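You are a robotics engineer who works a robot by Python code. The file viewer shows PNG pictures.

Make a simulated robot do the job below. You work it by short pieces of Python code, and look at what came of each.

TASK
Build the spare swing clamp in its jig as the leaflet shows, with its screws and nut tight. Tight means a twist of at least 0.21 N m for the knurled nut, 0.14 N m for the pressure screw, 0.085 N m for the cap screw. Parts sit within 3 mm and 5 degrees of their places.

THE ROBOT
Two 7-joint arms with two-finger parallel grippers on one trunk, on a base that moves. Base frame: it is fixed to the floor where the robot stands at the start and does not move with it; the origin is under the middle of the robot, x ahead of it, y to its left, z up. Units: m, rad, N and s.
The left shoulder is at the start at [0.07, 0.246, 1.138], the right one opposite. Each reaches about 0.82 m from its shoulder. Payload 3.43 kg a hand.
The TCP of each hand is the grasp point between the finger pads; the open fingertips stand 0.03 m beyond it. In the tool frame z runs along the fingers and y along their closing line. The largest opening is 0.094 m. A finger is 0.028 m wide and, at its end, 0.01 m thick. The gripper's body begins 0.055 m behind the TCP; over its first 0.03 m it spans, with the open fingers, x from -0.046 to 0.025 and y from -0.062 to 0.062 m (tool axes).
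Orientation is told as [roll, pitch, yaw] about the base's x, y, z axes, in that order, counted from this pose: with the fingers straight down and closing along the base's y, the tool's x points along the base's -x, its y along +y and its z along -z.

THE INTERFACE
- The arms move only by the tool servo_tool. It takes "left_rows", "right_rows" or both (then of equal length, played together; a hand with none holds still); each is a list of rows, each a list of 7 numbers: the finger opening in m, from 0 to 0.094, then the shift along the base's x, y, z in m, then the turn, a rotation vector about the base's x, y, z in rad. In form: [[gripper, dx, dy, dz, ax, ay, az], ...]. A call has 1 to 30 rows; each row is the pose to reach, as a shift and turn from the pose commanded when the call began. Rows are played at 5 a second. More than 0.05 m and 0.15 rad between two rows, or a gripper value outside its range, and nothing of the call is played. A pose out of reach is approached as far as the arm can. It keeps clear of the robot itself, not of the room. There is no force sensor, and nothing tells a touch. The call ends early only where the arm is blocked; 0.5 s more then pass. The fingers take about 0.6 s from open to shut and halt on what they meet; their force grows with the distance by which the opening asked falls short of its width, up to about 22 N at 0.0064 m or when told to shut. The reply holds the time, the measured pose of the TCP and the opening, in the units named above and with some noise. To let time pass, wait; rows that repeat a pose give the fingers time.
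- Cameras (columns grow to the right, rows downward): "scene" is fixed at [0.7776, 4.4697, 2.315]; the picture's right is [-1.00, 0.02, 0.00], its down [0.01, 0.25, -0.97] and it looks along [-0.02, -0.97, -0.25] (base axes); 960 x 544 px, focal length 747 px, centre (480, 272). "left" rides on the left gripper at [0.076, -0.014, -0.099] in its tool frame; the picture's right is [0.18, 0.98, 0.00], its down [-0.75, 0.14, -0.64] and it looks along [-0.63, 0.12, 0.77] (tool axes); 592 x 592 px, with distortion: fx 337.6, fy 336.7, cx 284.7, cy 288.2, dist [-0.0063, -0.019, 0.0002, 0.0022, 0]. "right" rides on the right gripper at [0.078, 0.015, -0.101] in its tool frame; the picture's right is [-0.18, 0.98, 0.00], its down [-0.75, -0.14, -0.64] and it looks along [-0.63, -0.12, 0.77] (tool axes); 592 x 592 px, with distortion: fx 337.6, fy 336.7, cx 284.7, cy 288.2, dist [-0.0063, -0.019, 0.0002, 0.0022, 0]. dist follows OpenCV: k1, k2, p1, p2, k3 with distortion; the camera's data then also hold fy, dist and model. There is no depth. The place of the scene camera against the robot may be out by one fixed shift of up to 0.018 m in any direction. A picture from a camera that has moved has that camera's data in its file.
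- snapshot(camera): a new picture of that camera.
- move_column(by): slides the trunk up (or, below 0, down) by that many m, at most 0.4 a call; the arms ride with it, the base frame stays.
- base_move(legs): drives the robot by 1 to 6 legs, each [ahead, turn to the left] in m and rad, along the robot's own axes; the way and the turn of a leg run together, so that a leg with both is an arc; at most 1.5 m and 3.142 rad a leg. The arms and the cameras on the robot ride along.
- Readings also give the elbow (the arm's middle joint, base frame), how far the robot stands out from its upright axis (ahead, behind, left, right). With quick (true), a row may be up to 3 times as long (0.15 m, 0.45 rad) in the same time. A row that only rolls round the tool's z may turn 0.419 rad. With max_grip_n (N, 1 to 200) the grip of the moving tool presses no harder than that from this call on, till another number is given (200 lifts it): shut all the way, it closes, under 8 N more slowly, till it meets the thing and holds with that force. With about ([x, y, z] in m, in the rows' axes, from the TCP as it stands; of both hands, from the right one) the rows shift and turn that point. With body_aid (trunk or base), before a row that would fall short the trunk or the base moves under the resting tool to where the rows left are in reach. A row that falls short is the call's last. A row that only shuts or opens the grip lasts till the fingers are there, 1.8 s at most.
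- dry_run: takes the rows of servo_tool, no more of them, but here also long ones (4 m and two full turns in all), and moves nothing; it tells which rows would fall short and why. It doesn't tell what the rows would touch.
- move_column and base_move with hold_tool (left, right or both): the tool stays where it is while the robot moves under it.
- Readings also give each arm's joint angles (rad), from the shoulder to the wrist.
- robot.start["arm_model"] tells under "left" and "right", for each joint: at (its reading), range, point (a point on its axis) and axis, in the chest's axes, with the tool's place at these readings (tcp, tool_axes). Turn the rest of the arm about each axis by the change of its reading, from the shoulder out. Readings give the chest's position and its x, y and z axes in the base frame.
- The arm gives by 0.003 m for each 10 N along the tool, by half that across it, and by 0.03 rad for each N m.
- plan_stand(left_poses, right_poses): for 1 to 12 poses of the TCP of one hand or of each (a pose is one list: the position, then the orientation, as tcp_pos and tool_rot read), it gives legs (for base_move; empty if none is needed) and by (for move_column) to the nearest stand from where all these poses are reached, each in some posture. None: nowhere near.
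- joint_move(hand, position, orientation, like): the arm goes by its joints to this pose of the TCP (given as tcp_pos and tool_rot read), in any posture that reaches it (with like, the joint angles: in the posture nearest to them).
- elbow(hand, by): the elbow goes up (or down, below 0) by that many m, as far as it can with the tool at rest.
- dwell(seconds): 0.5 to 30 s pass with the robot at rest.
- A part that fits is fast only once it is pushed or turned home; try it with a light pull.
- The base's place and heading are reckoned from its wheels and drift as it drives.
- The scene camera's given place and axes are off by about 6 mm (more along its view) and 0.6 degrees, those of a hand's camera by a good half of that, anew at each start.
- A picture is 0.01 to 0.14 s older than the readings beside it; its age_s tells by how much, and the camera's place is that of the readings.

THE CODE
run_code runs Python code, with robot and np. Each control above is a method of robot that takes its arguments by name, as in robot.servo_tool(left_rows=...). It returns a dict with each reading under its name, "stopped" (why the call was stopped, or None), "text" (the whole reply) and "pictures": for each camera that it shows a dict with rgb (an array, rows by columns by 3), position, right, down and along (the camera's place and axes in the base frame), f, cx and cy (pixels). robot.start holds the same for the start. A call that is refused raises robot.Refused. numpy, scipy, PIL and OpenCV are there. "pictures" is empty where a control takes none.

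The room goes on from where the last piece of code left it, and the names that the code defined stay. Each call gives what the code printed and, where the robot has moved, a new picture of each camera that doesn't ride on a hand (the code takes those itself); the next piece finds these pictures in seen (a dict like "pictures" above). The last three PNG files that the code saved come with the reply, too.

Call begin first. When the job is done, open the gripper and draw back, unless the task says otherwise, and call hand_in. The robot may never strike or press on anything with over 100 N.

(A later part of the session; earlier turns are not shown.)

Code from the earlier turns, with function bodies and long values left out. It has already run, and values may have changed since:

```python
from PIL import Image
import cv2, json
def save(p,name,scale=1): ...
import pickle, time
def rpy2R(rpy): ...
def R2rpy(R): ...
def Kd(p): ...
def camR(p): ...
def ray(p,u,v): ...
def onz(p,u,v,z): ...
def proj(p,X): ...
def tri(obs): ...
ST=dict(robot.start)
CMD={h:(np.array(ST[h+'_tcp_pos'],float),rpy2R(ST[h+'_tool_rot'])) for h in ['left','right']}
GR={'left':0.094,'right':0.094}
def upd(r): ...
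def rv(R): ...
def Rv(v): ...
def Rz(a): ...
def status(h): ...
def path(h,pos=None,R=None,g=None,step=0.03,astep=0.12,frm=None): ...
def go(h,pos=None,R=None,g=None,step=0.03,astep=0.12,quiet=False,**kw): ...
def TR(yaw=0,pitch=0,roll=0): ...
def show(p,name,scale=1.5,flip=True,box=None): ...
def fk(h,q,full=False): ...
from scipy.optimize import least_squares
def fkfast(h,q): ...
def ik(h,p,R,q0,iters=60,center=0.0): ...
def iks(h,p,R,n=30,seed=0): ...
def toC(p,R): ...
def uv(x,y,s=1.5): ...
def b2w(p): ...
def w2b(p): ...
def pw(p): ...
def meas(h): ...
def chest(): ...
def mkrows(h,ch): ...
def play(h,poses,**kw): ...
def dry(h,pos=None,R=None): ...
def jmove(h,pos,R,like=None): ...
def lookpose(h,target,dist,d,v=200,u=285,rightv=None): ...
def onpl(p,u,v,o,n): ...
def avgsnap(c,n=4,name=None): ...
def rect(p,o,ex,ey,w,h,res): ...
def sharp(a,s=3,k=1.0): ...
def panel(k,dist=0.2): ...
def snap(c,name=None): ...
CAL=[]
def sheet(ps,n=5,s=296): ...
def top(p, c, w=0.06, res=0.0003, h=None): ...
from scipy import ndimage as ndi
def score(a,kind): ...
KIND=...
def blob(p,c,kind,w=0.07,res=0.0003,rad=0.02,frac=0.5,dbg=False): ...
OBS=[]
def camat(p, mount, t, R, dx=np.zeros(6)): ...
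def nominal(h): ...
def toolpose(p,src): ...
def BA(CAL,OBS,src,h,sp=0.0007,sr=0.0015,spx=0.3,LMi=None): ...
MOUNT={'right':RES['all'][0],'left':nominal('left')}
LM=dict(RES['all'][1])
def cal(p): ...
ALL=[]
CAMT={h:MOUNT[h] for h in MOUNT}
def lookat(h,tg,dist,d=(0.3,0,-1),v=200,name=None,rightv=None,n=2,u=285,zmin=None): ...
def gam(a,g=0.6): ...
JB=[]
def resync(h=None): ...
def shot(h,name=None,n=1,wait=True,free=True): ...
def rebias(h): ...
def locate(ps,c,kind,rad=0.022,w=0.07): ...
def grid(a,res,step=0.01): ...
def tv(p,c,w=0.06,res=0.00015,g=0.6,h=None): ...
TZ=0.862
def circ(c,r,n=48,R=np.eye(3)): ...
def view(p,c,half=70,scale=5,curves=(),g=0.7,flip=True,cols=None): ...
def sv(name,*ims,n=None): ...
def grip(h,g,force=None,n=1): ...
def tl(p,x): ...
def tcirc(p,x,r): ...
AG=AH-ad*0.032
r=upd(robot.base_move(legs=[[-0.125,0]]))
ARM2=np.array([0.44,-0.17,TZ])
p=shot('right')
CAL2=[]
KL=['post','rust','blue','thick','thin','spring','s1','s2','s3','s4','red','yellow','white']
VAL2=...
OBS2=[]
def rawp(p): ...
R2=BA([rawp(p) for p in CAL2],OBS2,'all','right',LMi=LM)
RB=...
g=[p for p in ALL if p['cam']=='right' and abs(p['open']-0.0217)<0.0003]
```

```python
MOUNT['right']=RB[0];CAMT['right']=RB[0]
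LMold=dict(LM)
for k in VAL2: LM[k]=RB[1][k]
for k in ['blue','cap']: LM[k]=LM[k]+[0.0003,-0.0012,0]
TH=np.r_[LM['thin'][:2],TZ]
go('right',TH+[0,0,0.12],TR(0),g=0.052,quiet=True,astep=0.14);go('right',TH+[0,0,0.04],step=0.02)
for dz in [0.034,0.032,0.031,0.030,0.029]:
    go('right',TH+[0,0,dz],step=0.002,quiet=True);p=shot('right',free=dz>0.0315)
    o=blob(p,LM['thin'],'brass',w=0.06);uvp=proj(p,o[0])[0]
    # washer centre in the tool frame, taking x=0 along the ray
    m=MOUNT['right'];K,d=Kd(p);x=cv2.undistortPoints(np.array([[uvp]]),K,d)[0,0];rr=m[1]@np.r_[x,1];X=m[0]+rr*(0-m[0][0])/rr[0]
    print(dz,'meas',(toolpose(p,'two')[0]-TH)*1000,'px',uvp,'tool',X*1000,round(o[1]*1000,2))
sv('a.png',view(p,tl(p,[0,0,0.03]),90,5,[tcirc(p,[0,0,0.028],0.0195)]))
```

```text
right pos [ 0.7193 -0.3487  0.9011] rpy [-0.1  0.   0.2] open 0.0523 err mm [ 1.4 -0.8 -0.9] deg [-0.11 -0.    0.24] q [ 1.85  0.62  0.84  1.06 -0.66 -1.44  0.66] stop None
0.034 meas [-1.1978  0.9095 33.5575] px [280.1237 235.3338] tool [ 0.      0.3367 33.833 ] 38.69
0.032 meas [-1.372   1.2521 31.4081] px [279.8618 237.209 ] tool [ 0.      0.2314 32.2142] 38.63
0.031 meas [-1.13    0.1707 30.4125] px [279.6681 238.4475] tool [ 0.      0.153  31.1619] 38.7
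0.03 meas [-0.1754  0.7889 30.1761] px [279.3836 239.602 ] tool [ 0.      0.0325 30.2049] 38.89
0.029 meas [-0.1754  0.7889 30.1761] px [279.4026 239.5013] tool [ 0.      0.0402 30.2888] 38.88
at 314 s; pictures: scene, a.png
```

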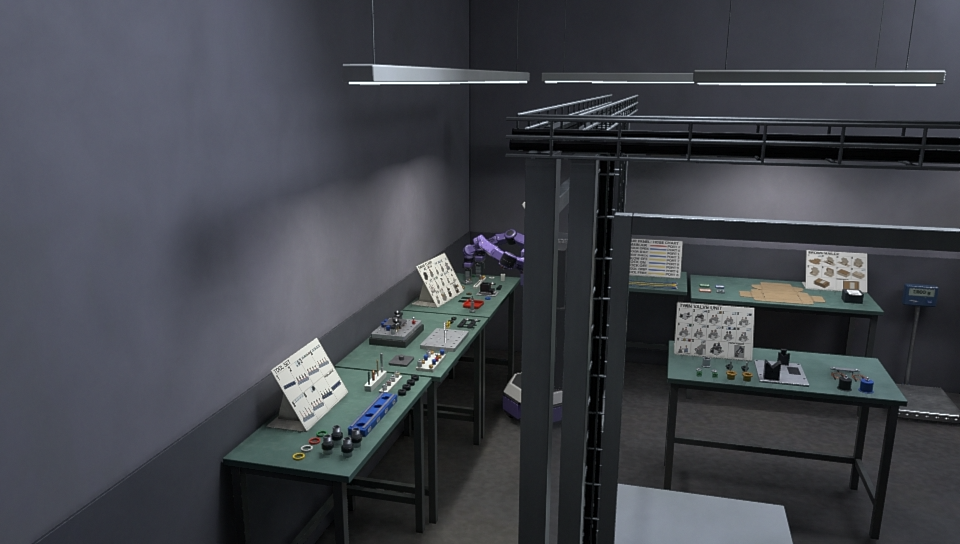

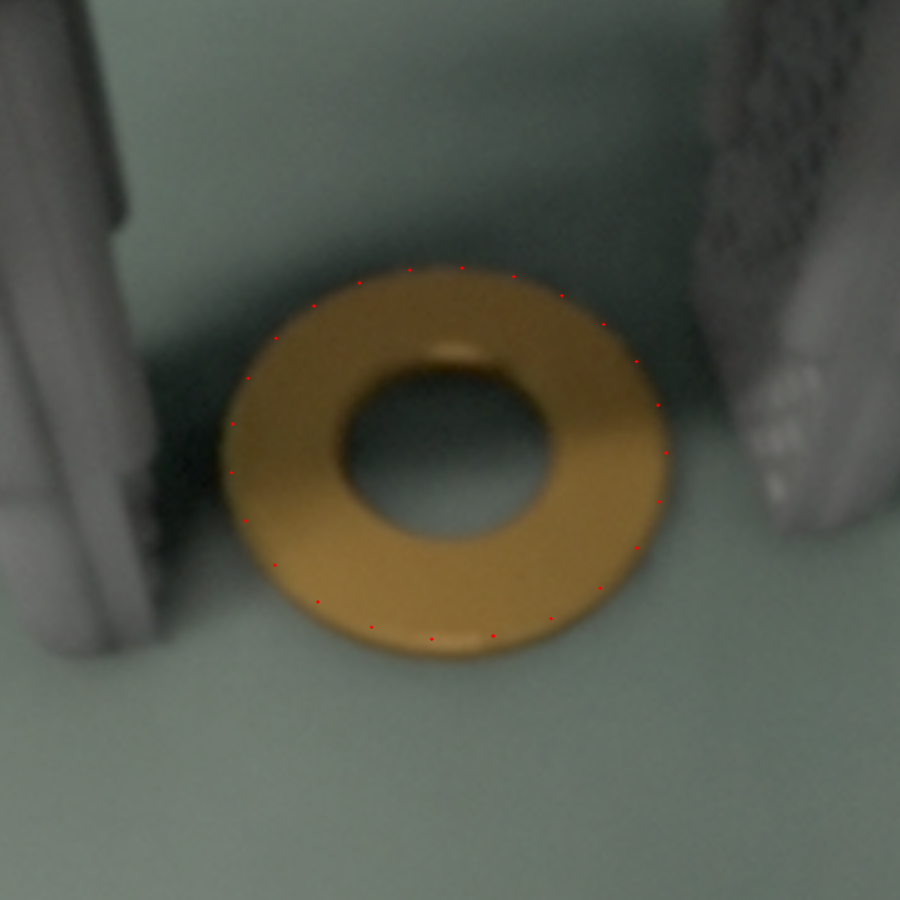

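```python
def close(h,force=200,g=0.0):
    grip(h,g,force=force);upd(robot.dwell(seconds=0.8));return ST[h+'_opening']
go('right',TH+[0,0,0.0297],step=0.002,quiet=True)
print(close('right',10))
p=shot('right',free=False);a=view(p,tl(p,[0,0,0.03]),80,5,[tcirc(p,[0,0,0.028],0.0195)])
go('right',TH+[0,0,0.036],step=0.002,quiet=True);go('right',TH+[0,0,0.06],step=0.008)
p=shot('right');b=view(p,tl(p,[0,0,0.03]),80,5,[tcirc(p,[0,0,0.028],0.0195)]);sv('a.png',a,b)
```

```text
0.0379
right pos [ 0.7184 -0.3477  0.9216] rpy [0.  0.  0.1] open 0.0379 err mm [ 0.5  0.2 -0.4] deg [0.   0.   0.13] q [ 1.9   0.62  0.82  1.08 -0.63 -1.47  0.67] stop None
at 320 s; pictures: scene, a.png
```

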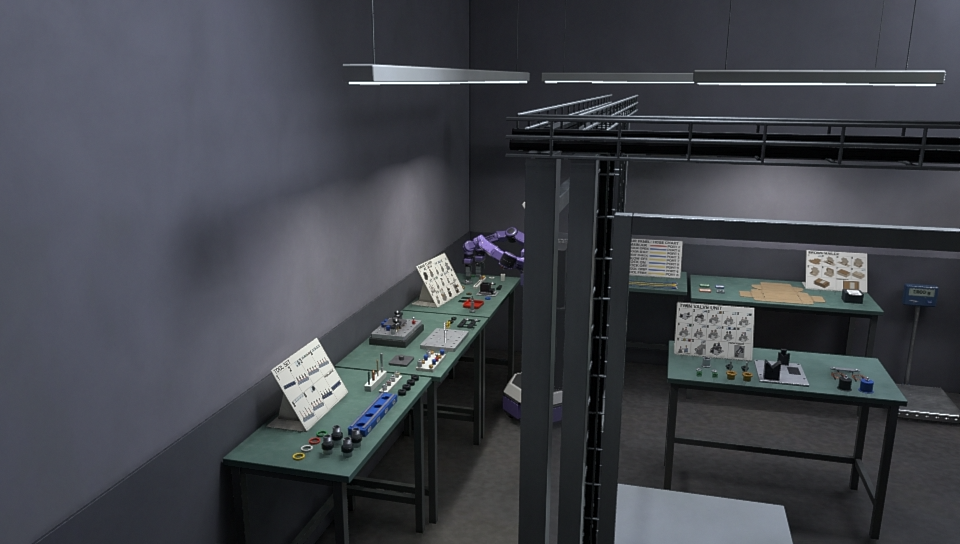

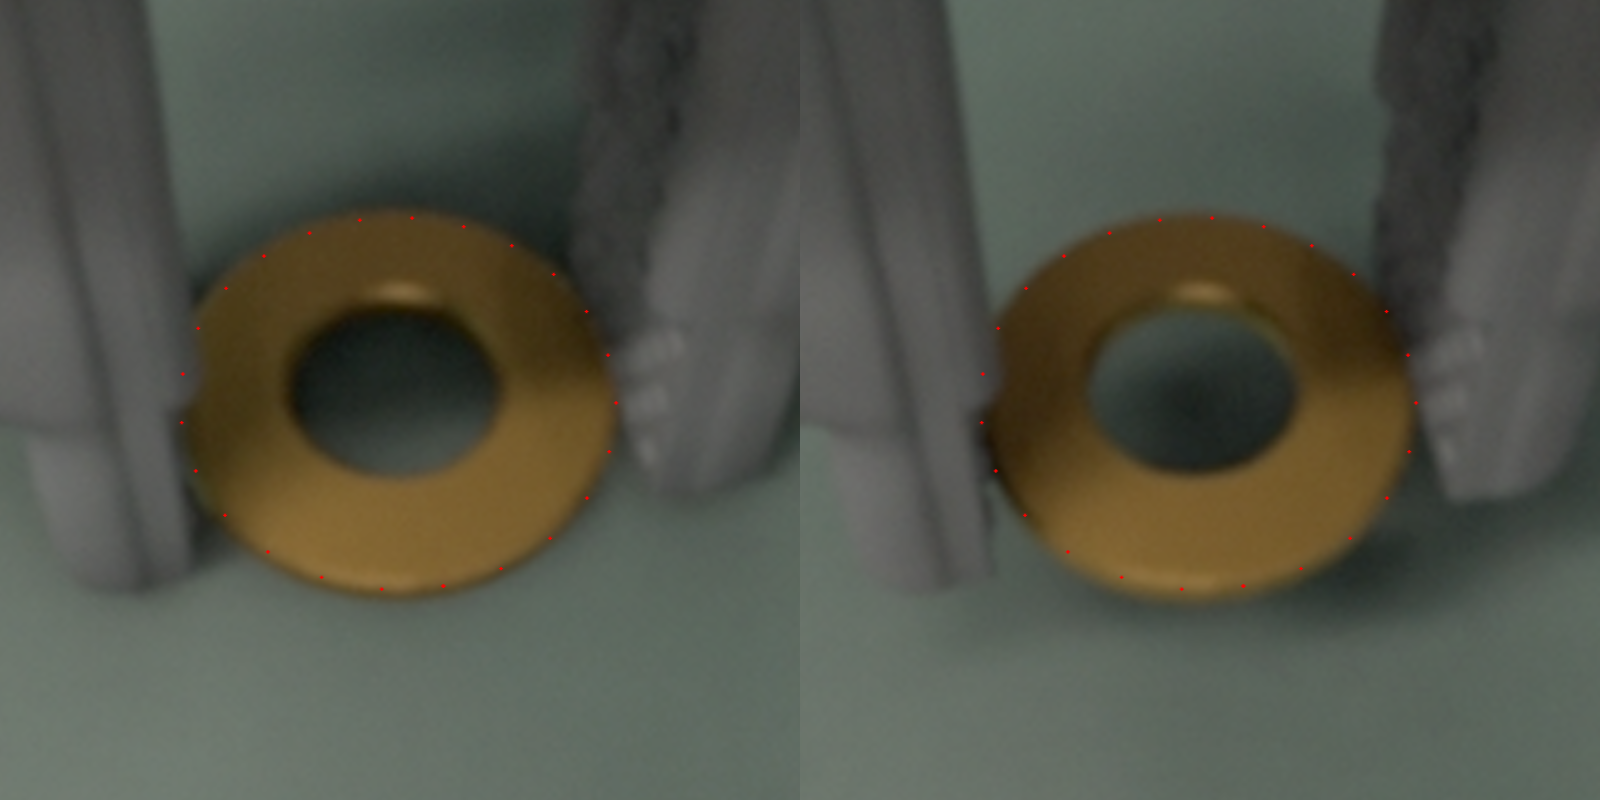

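```python
def sample(img,q): return cv2.remap(img,q[...,0].astype(np.float32),q[...,1].astype(np.float32),cv2.INTER_CUBIC,borderMode=cv2.BORDER_CONSTANT,borderValue=0)
def chan(p,kind):
    a=p['rgb'].astype(np.float32)
    if kind=='lum': return np.sqrt(a.mean(2)+4)*12
    return score(a,kind)
def cedges(p,c,r,kind='lum',sign=1,search=0.002,R=np.eye(3),arcs=None,n=72,minq=0.35):
    """edge pixels of circle; sign=+1: score rises outward"""
    th=np.linspace(0,2*np.pi,n,endpoint=False)
    if arcs is not None:
        d=np.degrees(th);th=th[np.any([((d-a)%360)<=(b-a) for a,b in arcs],0)]
    rs=r+np.linspace(-search,search,41)
    X=np.array(c)+(rs[None,:,None]*np.stack([np.cos(th),np.sin(th),0*th],-1)[:,None,:])@R.T
    q=proj(p,X.reshape(-1,3)).reshape(len(th),-1,2)
    s=sample(chan(p,kind),q);g=ndi.gaussian_filter1d(s,max(1,0.0003/(search/20)),axis=1,order=1)
    g=g*sign if sign else np.abs(g)
    out=[];w=[]
    for i in range(len(th)):
        j=int(np.argmax(g[i]))
        if j<2 or j>38 or q[i].min()<1 or q[i].max()>590:continue
        dd=g[i,j-1]-2*g[i,j]+g[i,j+1];f=0.5*(g[i,j-1]-g[i,j+1])/dd if dd<0 else 0
        out.append(q[i,j]+f*(q[i,j+1]-q[i,j-1])/2);w.append(g[i,j])
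    out=np.array(out).reshape(-1,2);w=np.array(w)
    if len(w)==0:return out
    return out[w>minq*np.percentile(w,75)]
def rays(p,q):
    K,d=Kd(p);x=cv2.undistortPoints(np.array(q,float).reshape(-1,1,2),K,d)[:,0];return np.c_[x,np.ones(len(x))]@camR(p).T
def fitc(ps,c,r,fitz=True,fitr=True,R=np.eye(3),iters=2,**kw):
    ps=ps if isinstance(ps,list) else [ps];c=np.array(c,float);s0=kw.pop('search',0.002)
    for it in range(iters):
        E=[(p['position'],rays(p,e)) for p in ps for e in [cedges(p,c,r,R=R,search=s0 if it==0 else min(s0,0.0012),**kw)] if len(e)>3]
        if not E:return None
        n=R[:,2]
        def f(x):
            cc=c+R@np.array([x[0],x[1],x[2] if fitz else 0]);rr=r+(x[3] if fitr else 0)
            return np.concatenate([np.linalg.norm(o+d*(((cc-o)@n)/(d@n))[:,None]-cc,axis=1)-rr for o,d in E]+[x*1e-3])*1000
        s=least_squares(f,np.zeros(4),loss='cauchy',f_scale=0.2,x_scale=0.001);x=s.x
        c=c+R@np.array([x[0],x[1],x[2] if fitz else 0]);r=r+(x[3] if fitr else 0)
    return c,r,float(np.median(np.abs(s.fun[:-4])).round(3)),len(s.fun)-4
C2=[cal(p) for p in CAL2[2:7]]
B=np.array([0.5046,-0.0068,0.9356])
print('bore',fitc(C2,B,0.0205))
HOL={}
for k,(dx,dy) in {'BL':(1,1),'BR':(1,-1),'FL':(-1,1),'FR':(-1,-1)}.items():
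    o=fitc(C2,B+[0.024*dx,0.024*dy,0],0.003,search=0.0018);print(k,o);HOL[k]=o[0]
print(np.mean(list(HOL.values()),0))
for p in C2: print(fitc(p,B,0.0205,fitz=False))
print('left JB',fitc(JB,B+[0,0.0012,0],0.0205))
go('right',TH+[0,0,0.13],step=0.02,quiet=True)
go('right',[B[0],B[1],0.995],step=0.025)
p=shot('right');sv('a.png',view(p,tl(p,[0,0,0.04]),110,4,[tcirc(p,[0,0,0.027],0.0193),circ(B,0.0205)]+[circ(v,0.003,24) for v in HOL.values()]))
```

```text
bore (array([ 0.5047, -0.0065,  0.9349]), np.float64(0.02030596943959593), 0.273, 329)
BL (array([0.5286, 0.0173, 0.9353]), np.float64(0.002806995366775311), 0.28, 288)
BR (array([ 0.5287, -0.0308,  0.9353]), np.float64(0.002762667658883149), 0.257, 360)
FL (array([0.4806, 0.0173, 0.9361]), np.float64(0.002934178484945288), 0.316, 249)
FR (array([ 0.4806, -0.0306,  0.9355]), np.float64(0.002837490798856807), 0.275, 360)
[ 0.5047 -0.0067  0.9355]
(array([ 0.5051, -0.0067,  0.9356]), np.float64(0.02003565413073732), 0.122, 64)
(array([ 0.5038, -0.0072,  0.9356]), np.float64(0.020280023939813825), 0.21, 68)
(array([ 0.5043, -0.0062,  0.9356]), np.float64(0.020125290420814648), 0.099, 72)
(array([ 0.5049, -0.0067,  0.9356]), np.float64(0.020474194877413966), 0.128, 72)
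(array([ 0.5054, -0.0067,  0.9356]), np.float64(0.020700167804567467), 0.129, 54)
left JB (array([ 0.5049, -0.0058,  0.9347]), np.float64(0.02024626300386697), 0.256, 277)
right pos [ 0.5051 -0.0069  0.9937] rpy [-0.1 -0.2  0.1] open 0.0008 err mm [ 0.5 -0.1 -1.3] deg [-0.06 -0.23  0.13] q [ 2.29  0.22  0.99  1.86 -0.57 -1.28  1.61] stop None
at 327 s; pictures: scene, a.png
```

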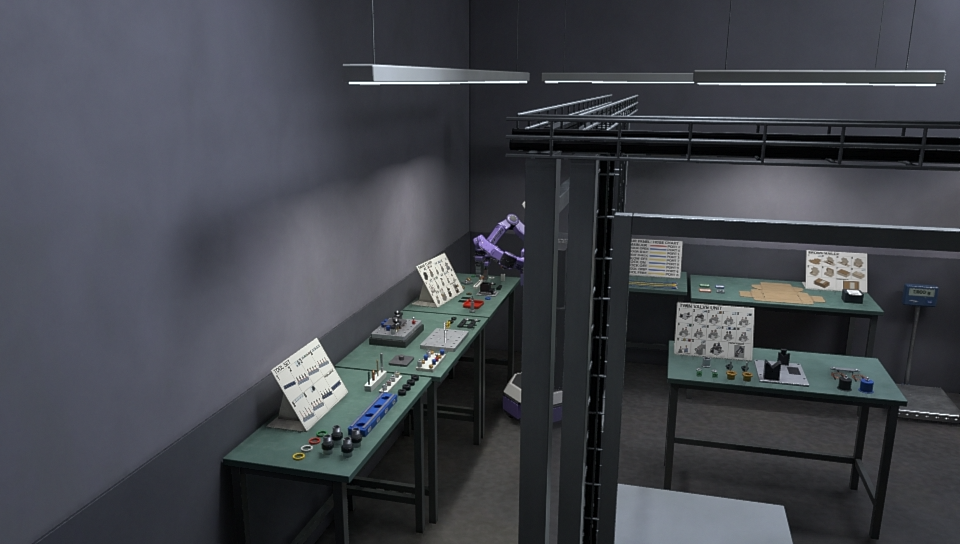

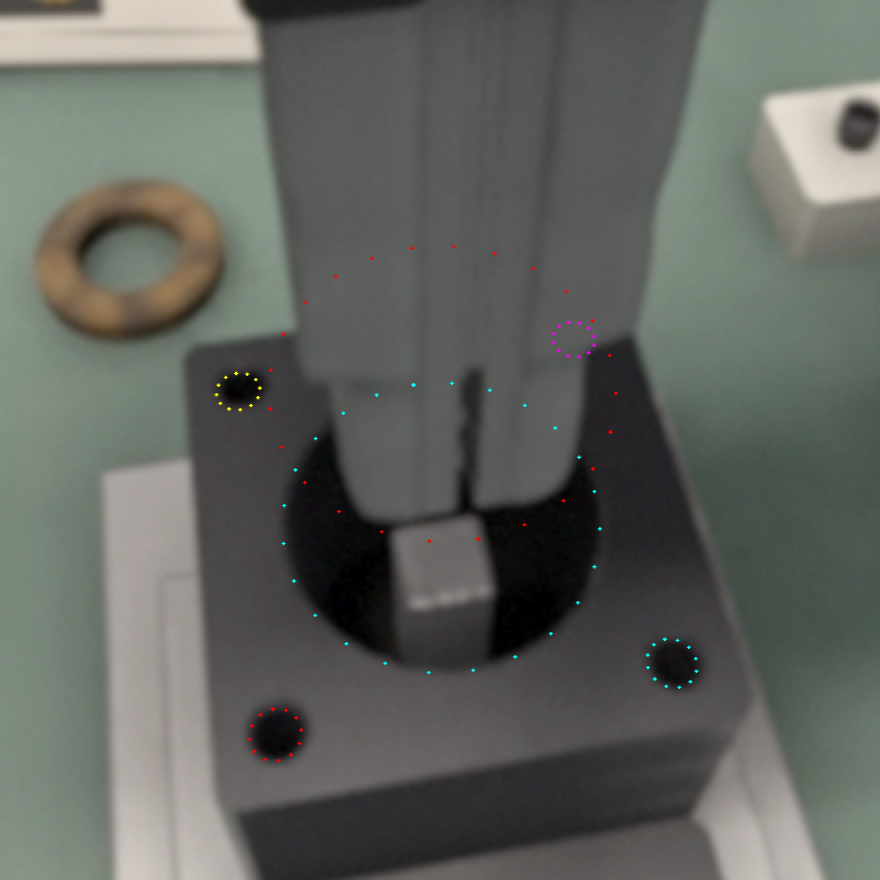

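```python
show(p,'c.png',1.3)
go('right',[0.52,-0.1,1.08],g=0.094,quiet=True)
p=shot('right');show(p,'a.png',1.5)
go('right',[0.58,-0.25,1.1],quiet=True)
p=shot('right');show(p,'b.png',1.5)
```

```text
at 331 s; pictures: scene, c.png, a.png, b.png
```

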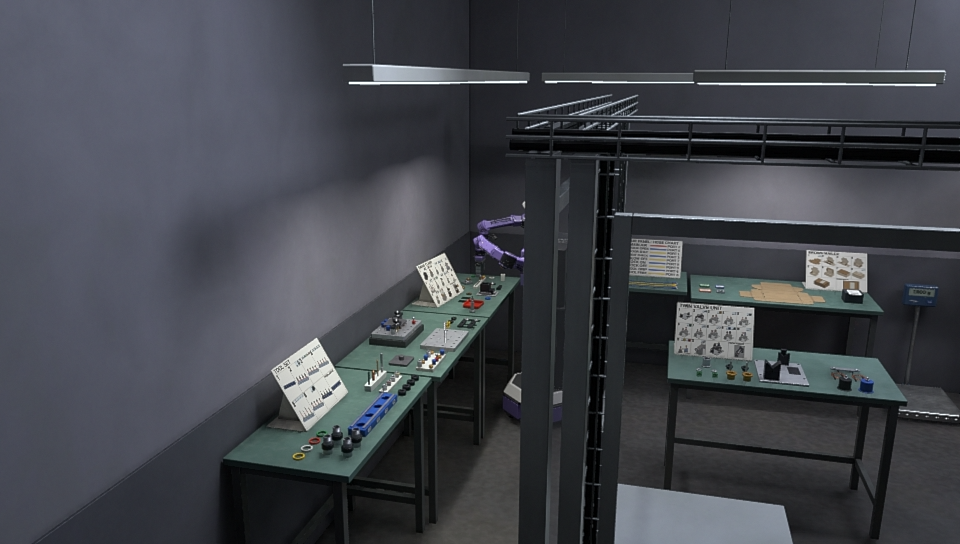

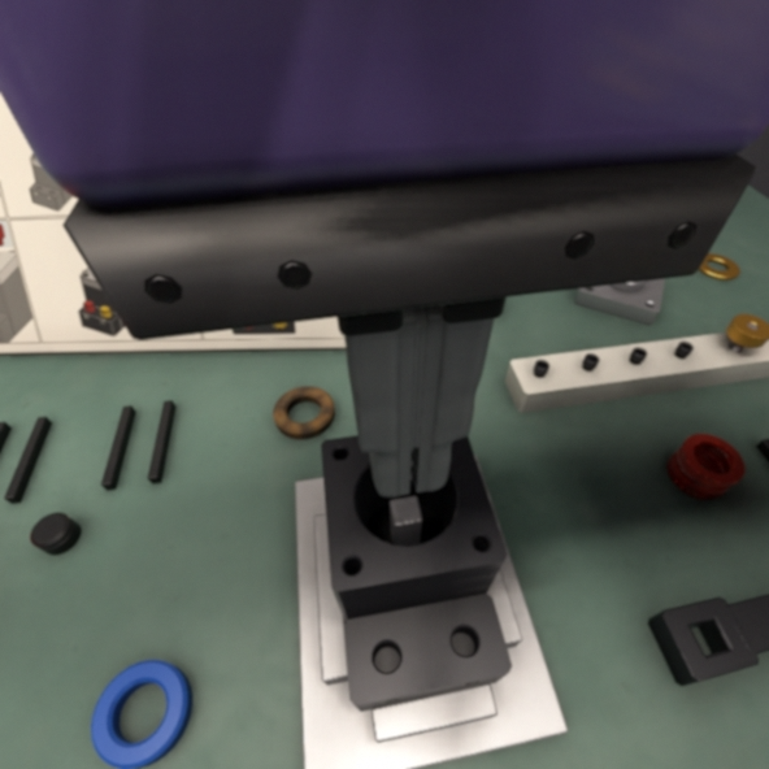

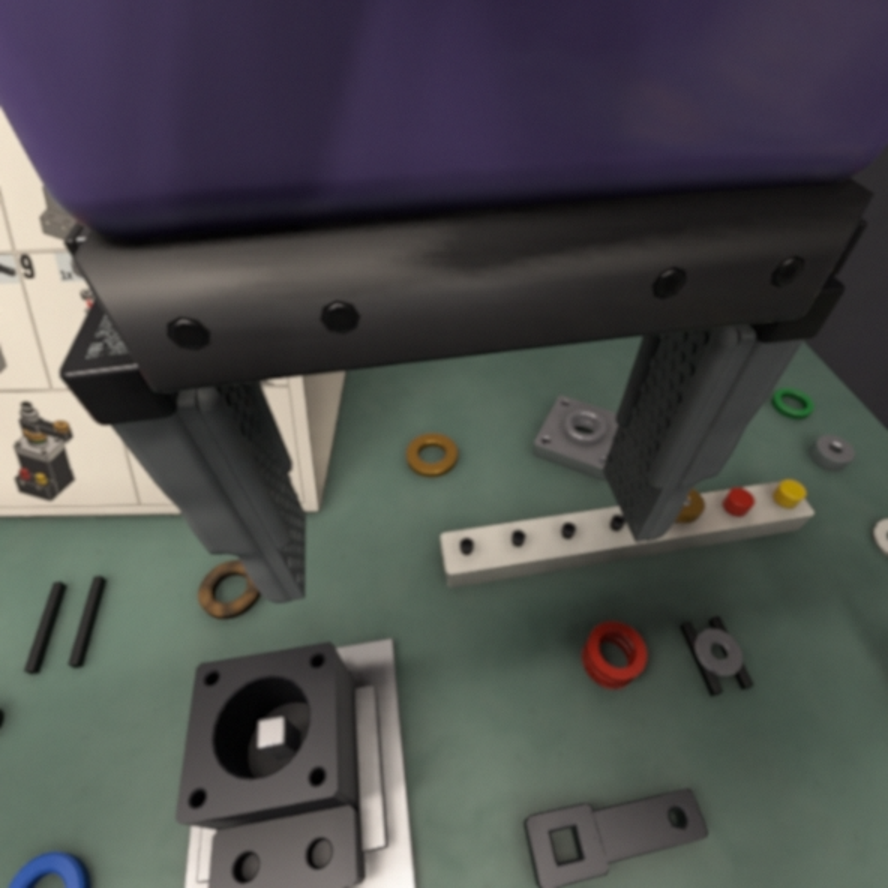

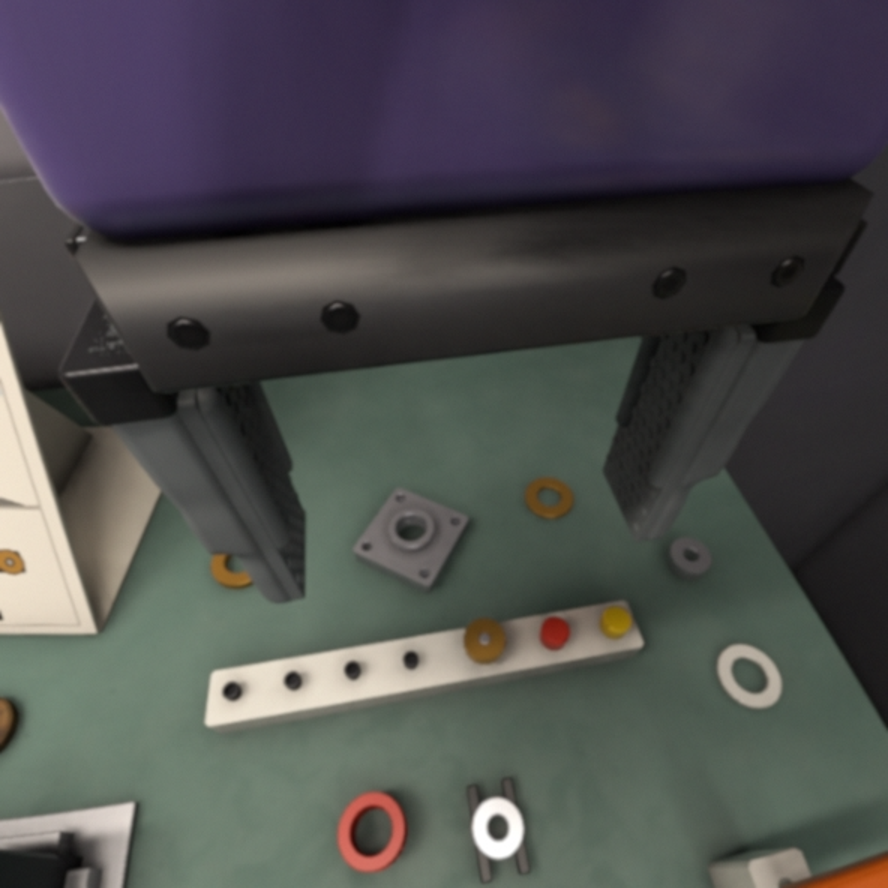

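```python
o=blob(p,LM['thin'],'brass',w=0.09);print(o,LM['thin'])
TH=np.r_[o[0][:2],TZ]
go('right',TH+[0,0,0.1],TR(0),g=0.052,quiet=True);go('right',TH+[0,0,0.045],step=0.02,quiet=True)
p=shot('right');f=fitc(p,TH+[0,0,0.003],0.0193,fitz=False,kind='brass',sign=-1,arcs=[(-100,100)]);print(f);o=blob(p,TH+[0,0,0.0015],'brass',w=0.06);print(o)
TH=np.r_[o[0][:2],TZ]
go('right',TH+[0,0,0.033],step=0.006,quiet=True);go('right',TH+[0,0,0.0293],step=0.002,quiet=True)
print(close('right',200))
def inhand(p,z,kind,w=0.06,rad=0.022):
    c=tl(p,[0,0,z]);o=blob(p,c,kind,w=w,rad=rad)
    if o is None:return None
    t,R=p['tool'];return (R.T@(o[0]-t)*1000).round(2),round(o[1]*1000,2)
p=shot('right',free=False);print(inhand(p,0.0285,'brass'))
go('right',TH+[0,0,0.034],step=0.002,quiet=True)
for i in range(3):
    upd(robot.dwell(seconds=2));p=shot('right');print(ST['time'],ST['right_opening'],inhand(p,0.0285,'brass'))
sv('a.png',view(p,tl(p,[0,0,0.03]),80,5,[tcirc(p,[0,0,0.027],0.0193)]))
```

```text
(array([ 0.7201, -0.3468,  0.8635]), np.float64(0.039601768607375215)) [ 0.7179 -0.3479  0.8635]
(array([ 0.7181, -0.3468,  0.865 ]), np.float64(0.01939369429240646), 0.077, 41)
(array([ 0.718 , -0.3469,  0.8635]), np.float64(0.03869139603474931))
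0.0377
(array([-1.61, -0.03, 28.49]), np.float64(38.72))
342.1 0.0377 (array([-1.49, -0.02, 28.5 ]), np.float64(38.72))
344.6 0.0377 (array([-1.47,  0.02, 28.5 ]), np.float64(38.68))
347.1 0.0377 (array([-1.47,  0.02, 28.5 ]), np.float64(38.67))
at 347 s; pictures: scene, a.png
```

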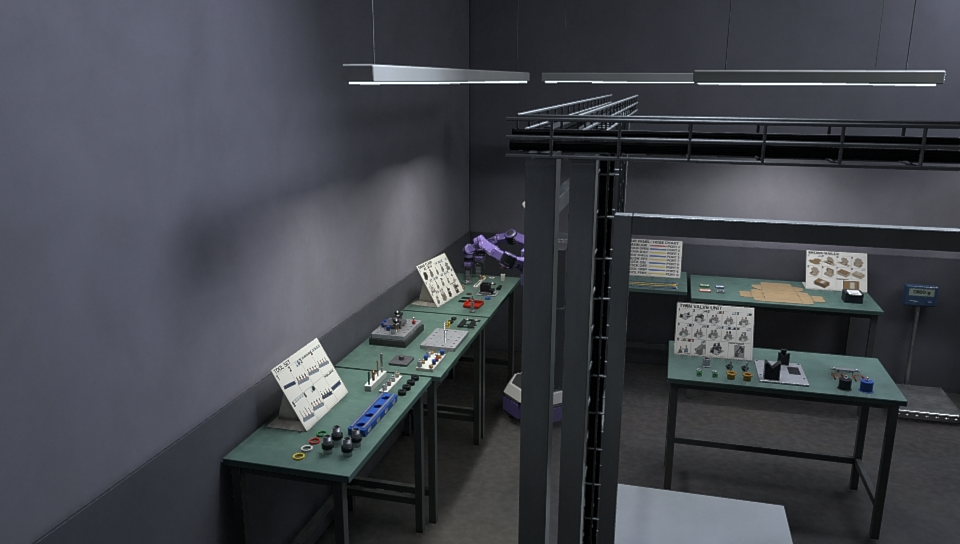

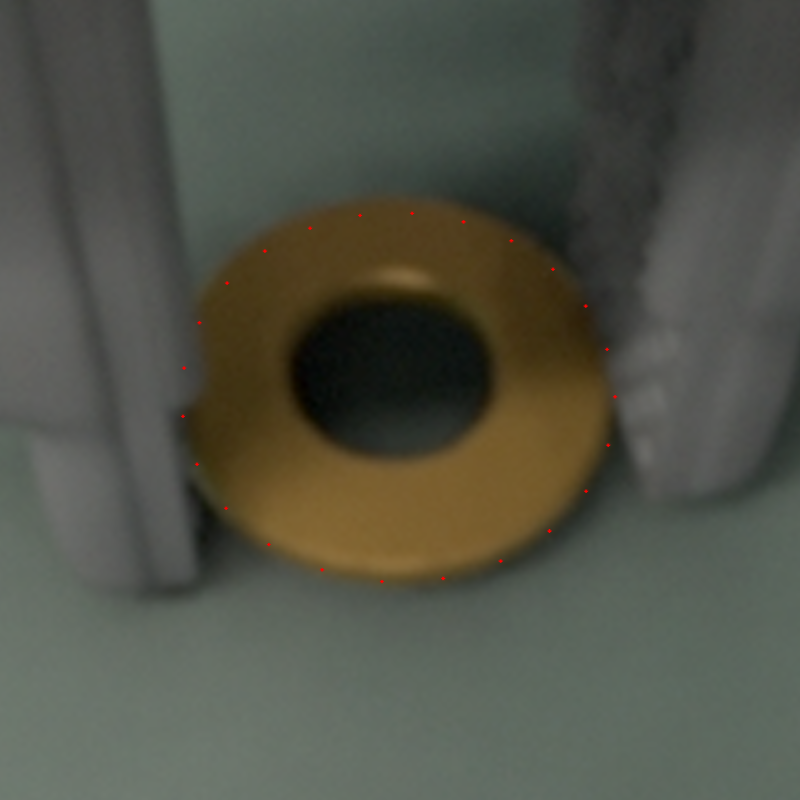

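```python
go('right',TH+[0.02,0,0.034],step=0.02,quiet=True);go('right',TH+[0,0,0.034],step=0.02,quiet=True)
p=shot('right');print(ST['right_opening'],inhand(p,0.0285,'brass'))
go('right',TH+[0,0,0.05],step=0.016,quiet=True)
p=shot('right');print(ST['right_opening'],inhand(p,0.0285,'brass'))
go('right',TH+[0,0,0.036],step=0.016,quiet=True)
p=shot('right');print(ST['right_opening'],inhand(p,0.0285,'brass'))
time.sleep(4)
p=shot('right');print(ST['right_opening'],inhand(p,0.0285,'brass'))
```

```text
0.0377 (array([-1.45,  0.03, 28.5 ]), np.float64(38.66))
0.0377 (array([-1.3 , -0.17, 28.5 ]), np.float64(38.27))
0.0377 (array([-1.41, -0.02, 28.5 ]), np.float64(38.63))
0.0377 (array([-1.42, -0.  , 28.5 ]), np.float64(38.66))
at 352 s; pictures: scene
```

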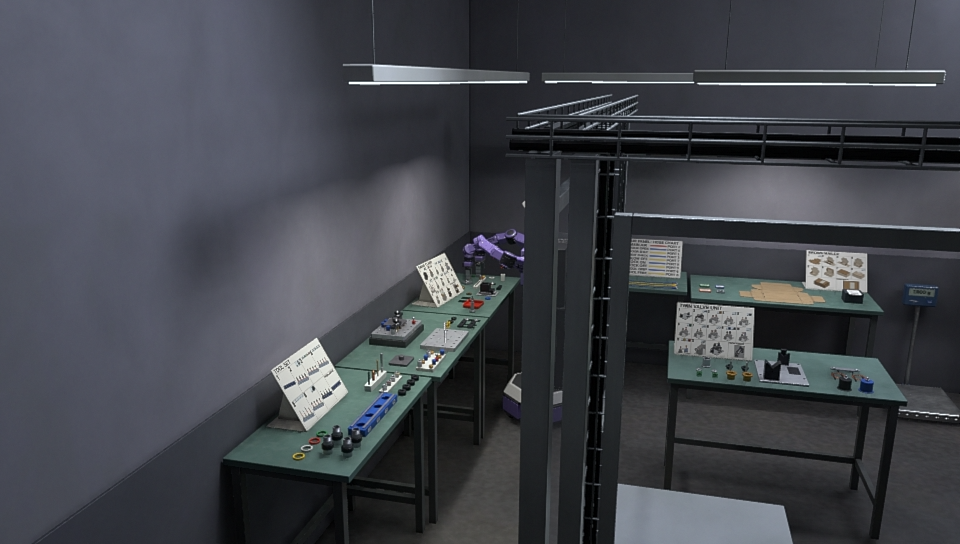

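```python
def spath(h,pos=None,R=None,g=None,v=0.02,w=0.11,frm=None):
    p0,Rc=frm if frm else CMD[h]
    pos=p0 if pos is None else np.array(pos,float);R=Rc if R is None else R;g=GR[h] if g is None else g
    ww=rv(R@Rc.T);n=int(max(2,np.ceil(1.3*np.linalg.norm(pos-p0)/v),np.ceil(1.3*np.linalg.norm(ww)/w)))
    tt=np.arange(1,n+1)/n
    def s(t,a=0.22): return np.where(t<a,t*t/(2*a),np.where(t>1-a,1-a-(1-t)**2/(2*a),t-a/2))/(1-a)
    return [(g,p0+(pos-p0)*k,Rv(ww*k)@Rc) for k in s(tt)]
def sgo(h,pos=None,R=None,g=None,v=0.02,w=0.11,quiet=True,**kw):
    r=play(h,spath(h,pos,R,g,v,w),**kw)
    if not quiet:status(h)
    return r
B=np.array([0.5047,-0.0066,0.9355])
sgo('right',TH+[0,0,0.125],v=0.012);print(ST['right_opening']);assert ST['right_opening']>0.03
sgo('right',[B[0]-0.0014,B[1],0.987]);print(ST['right_opening'])
sgo('right',[B[0]-0.0014,B[1],0.972],v=0.005)
p=shot('right',n=2);print(inhand(p,0.0285,'brass'))
print([ (k,fitc(p,HOL[k],0.003,fitz=False,search=0.0018)) for k in ['FL','FR']])
sv('a.png',view(p,tl(p,[0,0,0.035]),100,4,[tcirc(p,[-0.0014,0,0.027],0.0193),circ(B,0.0203)]+[circ(v,0.003,24) for v in HOL.values()]))
```

```text
0.0377
0.0377
(array([-1.88,  0.28, 28.5 ]), np.float64(39.28))
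[('FL', (array([0.4803, 0.0178, 0.9361]), np.float64(0.002967050423554172), 0.09, 72)), ('FR', (array([ 0.4803, -0.0303,  0.9355]), np.float64(0.002915650083650257), 0.068, 72))]
at 362 s; pictures: scene, a.png
```

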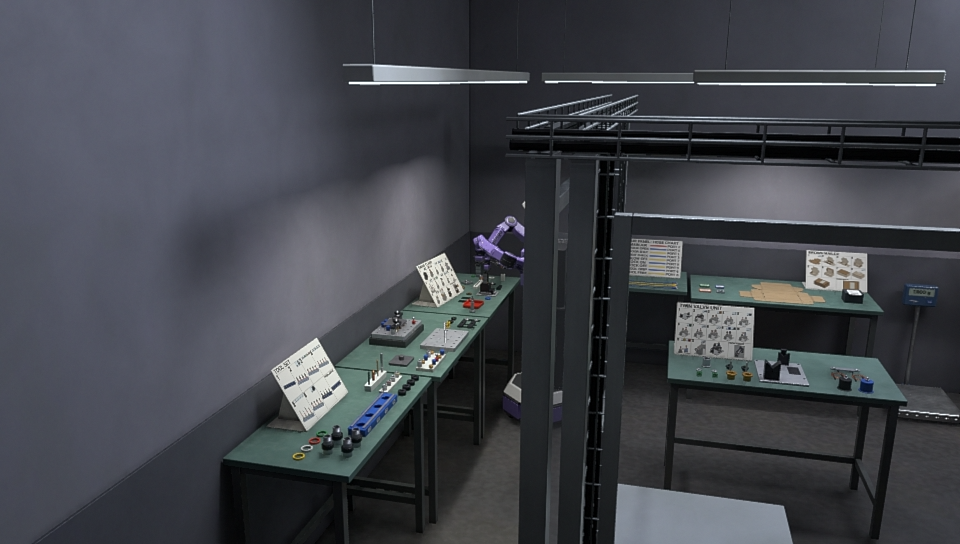

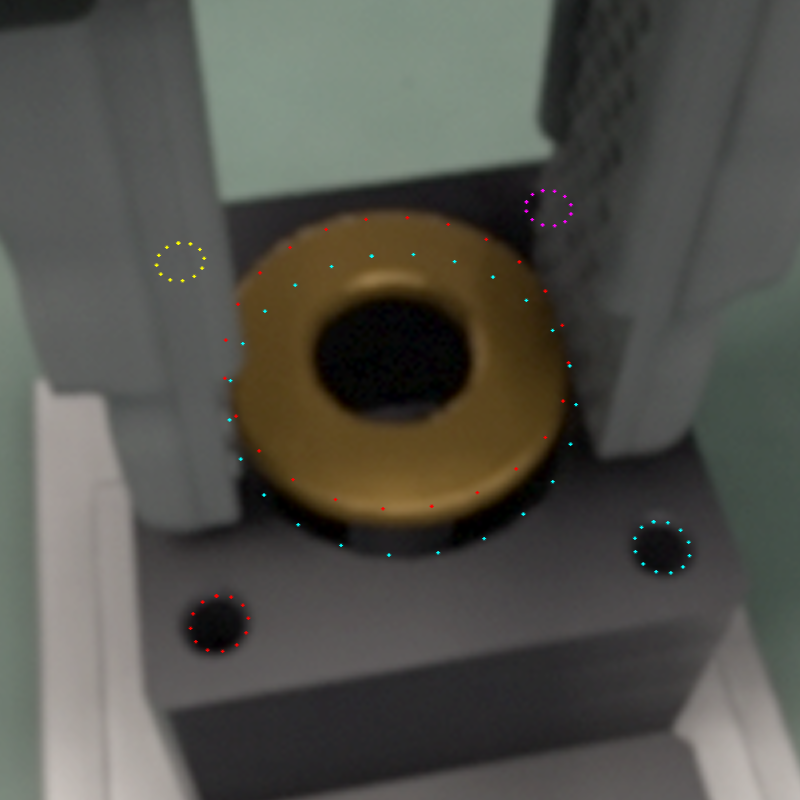

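```python
HOL={k:B+[0.024*dx,0.024*dy,0] for k,(dx,dy) in {'BL':(1,1),'BR':(1,-1),'FL':(-1,1),'FR':(-1,-1)}.items()}
def bodyoff(p,keys=('FL','FR')):
    d=[fitc(p,HOL[k],0.003,fitz=False,search=0.0018)[0]-HOL[k] for k in keys];return np.mean(d,0),np.array(d)
off,d=bodyoff(p);w=tl(p,[-0.0016,0.0001,0.0285]);e=(B+off-w);print(d*1000,e*1000)
tg=CMD['right'][0]+[e[0],e[1],0];tg[2]=B[2]+0.031
sgo('right',tg,v=0.003)
p=shot('right',n=2);off,d=bodyoff(p);w=tl(p,[-0.0016,0.0001,0.0285]);e=(B+off-w);print(d*1000,e*1000,inhand(p,0.0285,'brass'))
sv('a.png',view(p,tl(p,[0,0,0.035]),100,4,[tcirc(p,[-0.0016,0,0.027],0.0193),circ(B+off,0.0203)]))
```

```text
[[-0.1233  0.4011  0.    ]
 [-0.4079  0.3203  0.    ]] [-0.7503 -0.4994 -7.1381]
[[-0.1961 -0.1728  0.    ]
 [-0.4691  0.0204  0.    ]] [ 0.2717  0.912  -1.4924] (array([-1.95,  0.27, 28.5 ]), np.float64(39.19))
at 364 s; pictures: scene, a.png
```

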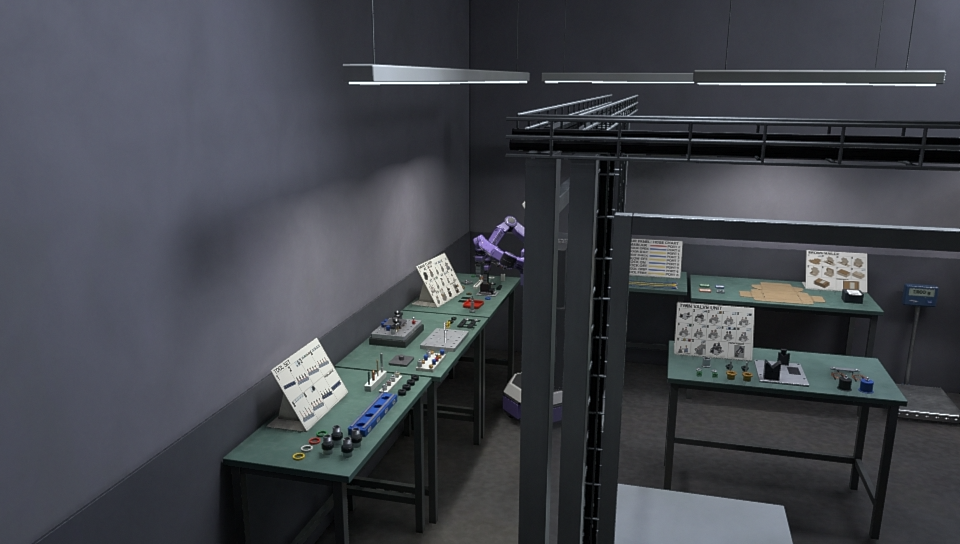

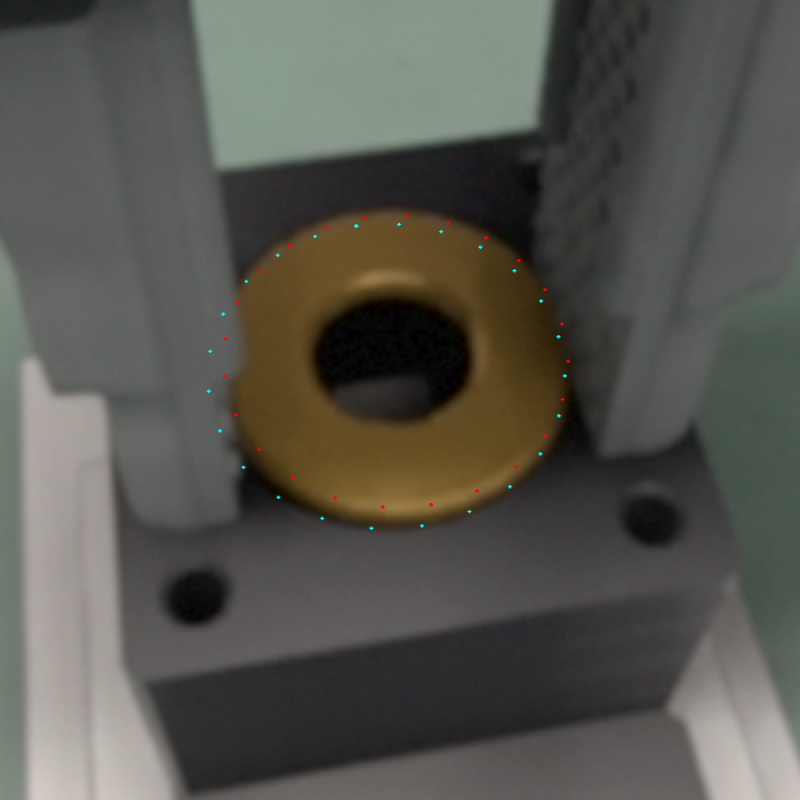

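```python
for it in range(4):
    if np.hypot(*e[:2])<0.0003:break
    go('right',CMD['right'][0]+[e[0]*0.8,e[1]*0.8,0],quiet=True)
    p=shot('right',n=2,free=False);off,d=bodyoff(p);w=tl(p,[-0.0017,0.0001,0.0285]);e=(B+off-w);print(e*1000,(CMD['right'][0]-B)*1000,(meas('right')[0]-B)*1000,(p['tool'][0]-off-B)*1000)
sv('a.png',view(p,tl(p,[0,0,0.035]),100,4,[tcirc(p,[-0.0016,0,0.027],0.0193),circ(B+off,0.0203)]))
```

```text
[-0.0067 -0.2749 -2.5082] [-1.933   0.2301 31.    ] [-1.3769 -0.0219 30.9   ] [-1.6461  0.2067 31.0111]
at 365 s; pictures: scene, a.png
```

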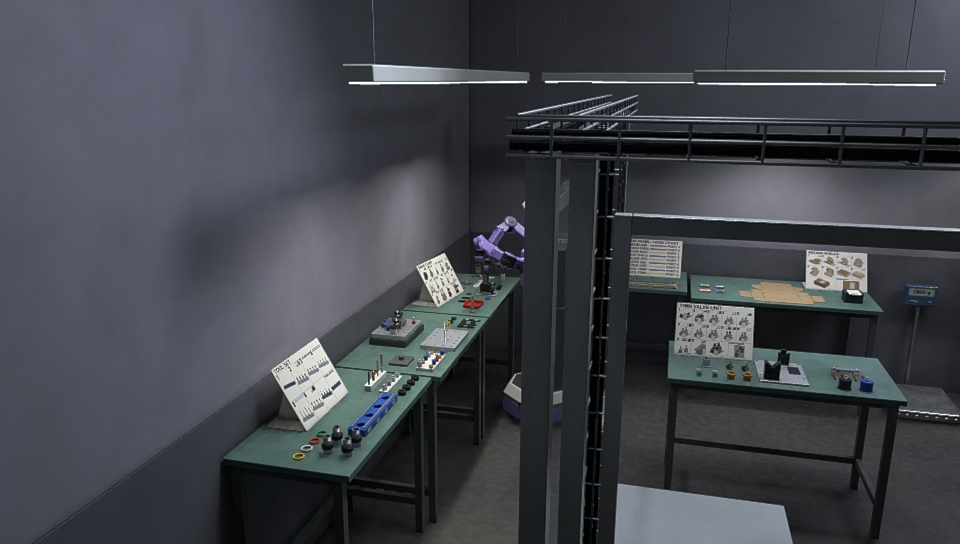

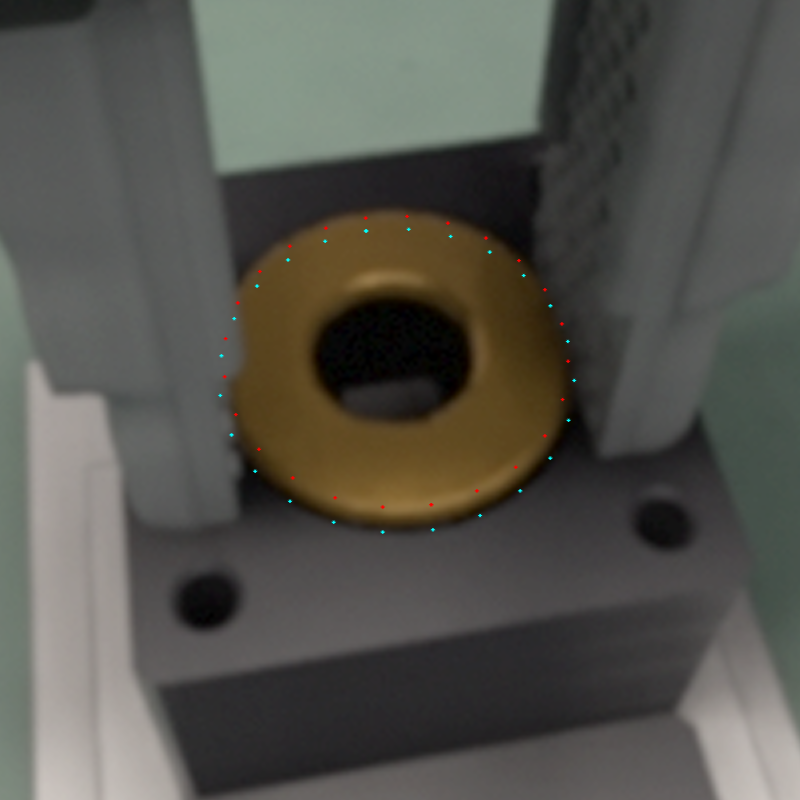

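```python
grip('right',0.056);upd(robot.dwell(seconds=0.5))
sgo('right',CMD['right'][0]+[0,0,0.04])
def topshot(h,c,dist=0.19,v=110,d=(0,0,-1),n=2,rightv=None):
    t,R=lookpose(h,c,dist,d,v=v,rightv=rightv);sgo(h,t,R,v=0.03,w=0.14);return shot(h,n=n)
p=topshot('right',B);status('right')
sv('a.png',view(p,B,70,6,[circ(B,0.0203),circ(B-[0,0,0.040],0.0193),circ(B-[0,0,0.040],0.0095)],g=0.5))
```

```text
right pos [ 0.5621 -0.0091  1.0097] rpy [ 2.1 11.7 10.8] open 0.0557 err mm [-1.1  0.   0.4] deg [ 0.01 -0.23  0.12] q [ 2.09  0.19  1.07  1.48 -0.32 -1.65  1.32] stop None
at 369 s; pictures: scene, a.png
```

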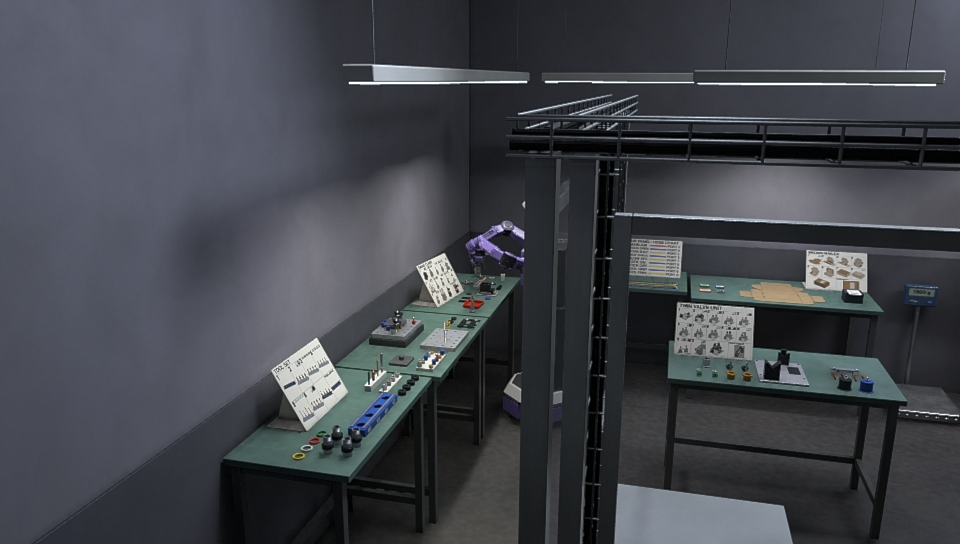

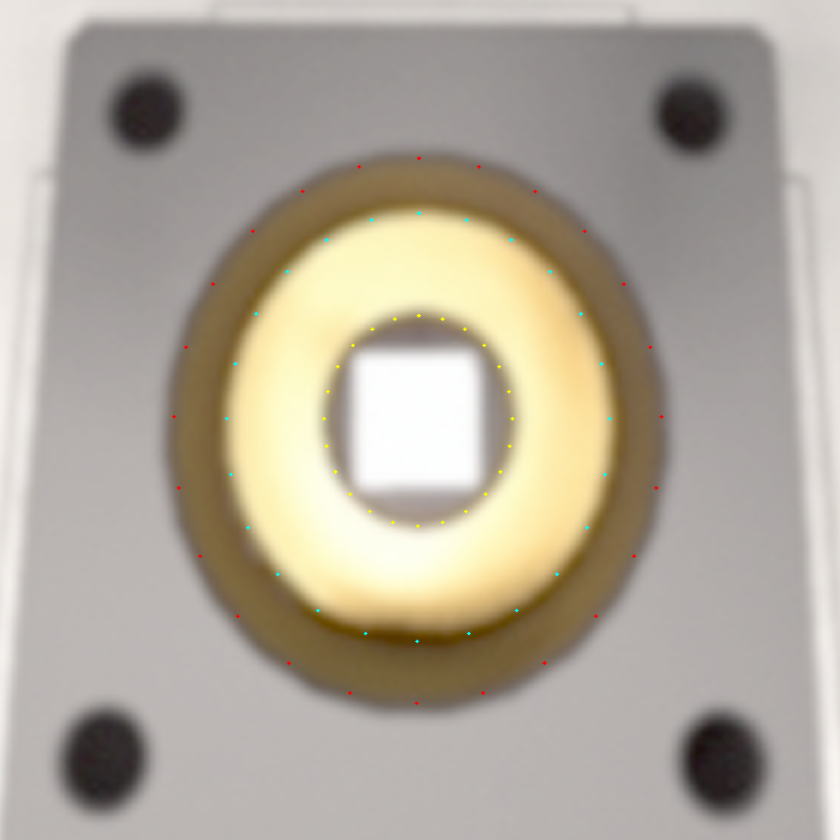

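```python
SP=LM['spring'].copy()
sgo('right',[0.56,-0.12,1.02],TR(0),v=0.03)
p1=topshot('right',[SP[0],SP[1],0.888],0.19)
p2=topshot('right',[SP[0],SP[1],0.876],0.2,d=(1,0,-0.75),v=170);status('right')
f=fitc([p1,p2],[SP[0],SP[1],0.889],0.017,kind='red',sign=-1,arcs=[(-80,80)],search=0.003);print(f)
f1=fitc([p1],[SP[0],SP[1],f[0][2]],0.017,fitz=False,kind='red',sign=-1,search=0.003);print(f1)
print(fitc([p1],[SP[0],SP[1],f[0][2]],0.011,fitz=False,kind='red',sign=1,search=0.003))
sv('a.png',view(p1,SP,60,6,[circ(f[0],f[1])]),view(p2,SP,60,6,[circ(f[0],f[1]),circ([f[0][0],f[0][1],TZ],f[1])]))
```

```text
right pos [ 0.4965 -0.196   0.9546] rpy [ -5.4 -27.2  11.9] open 0.0557 err mm [ 9.9 -1.2  0.3] deg [0.05 4.76 0.21] q [ 2.34  1.01  0.72  2.51 -1.64 -1.29  1.7 ] stop None
(array([ 0.5229, -0.1917,  0.889 ]), np.float64(0.0165474799168882), 0.08, 59)
(array([ 0.5231, -0.1917,  0.889 ]), np.float64(0.016365755844836165), 0.042, 72)
(array([ 0.5231, -0.1916,  0.889 ]), np.float64(0.009941500654502552), 0.041, 72)
at 375 s; pictures: scene, a.png
```

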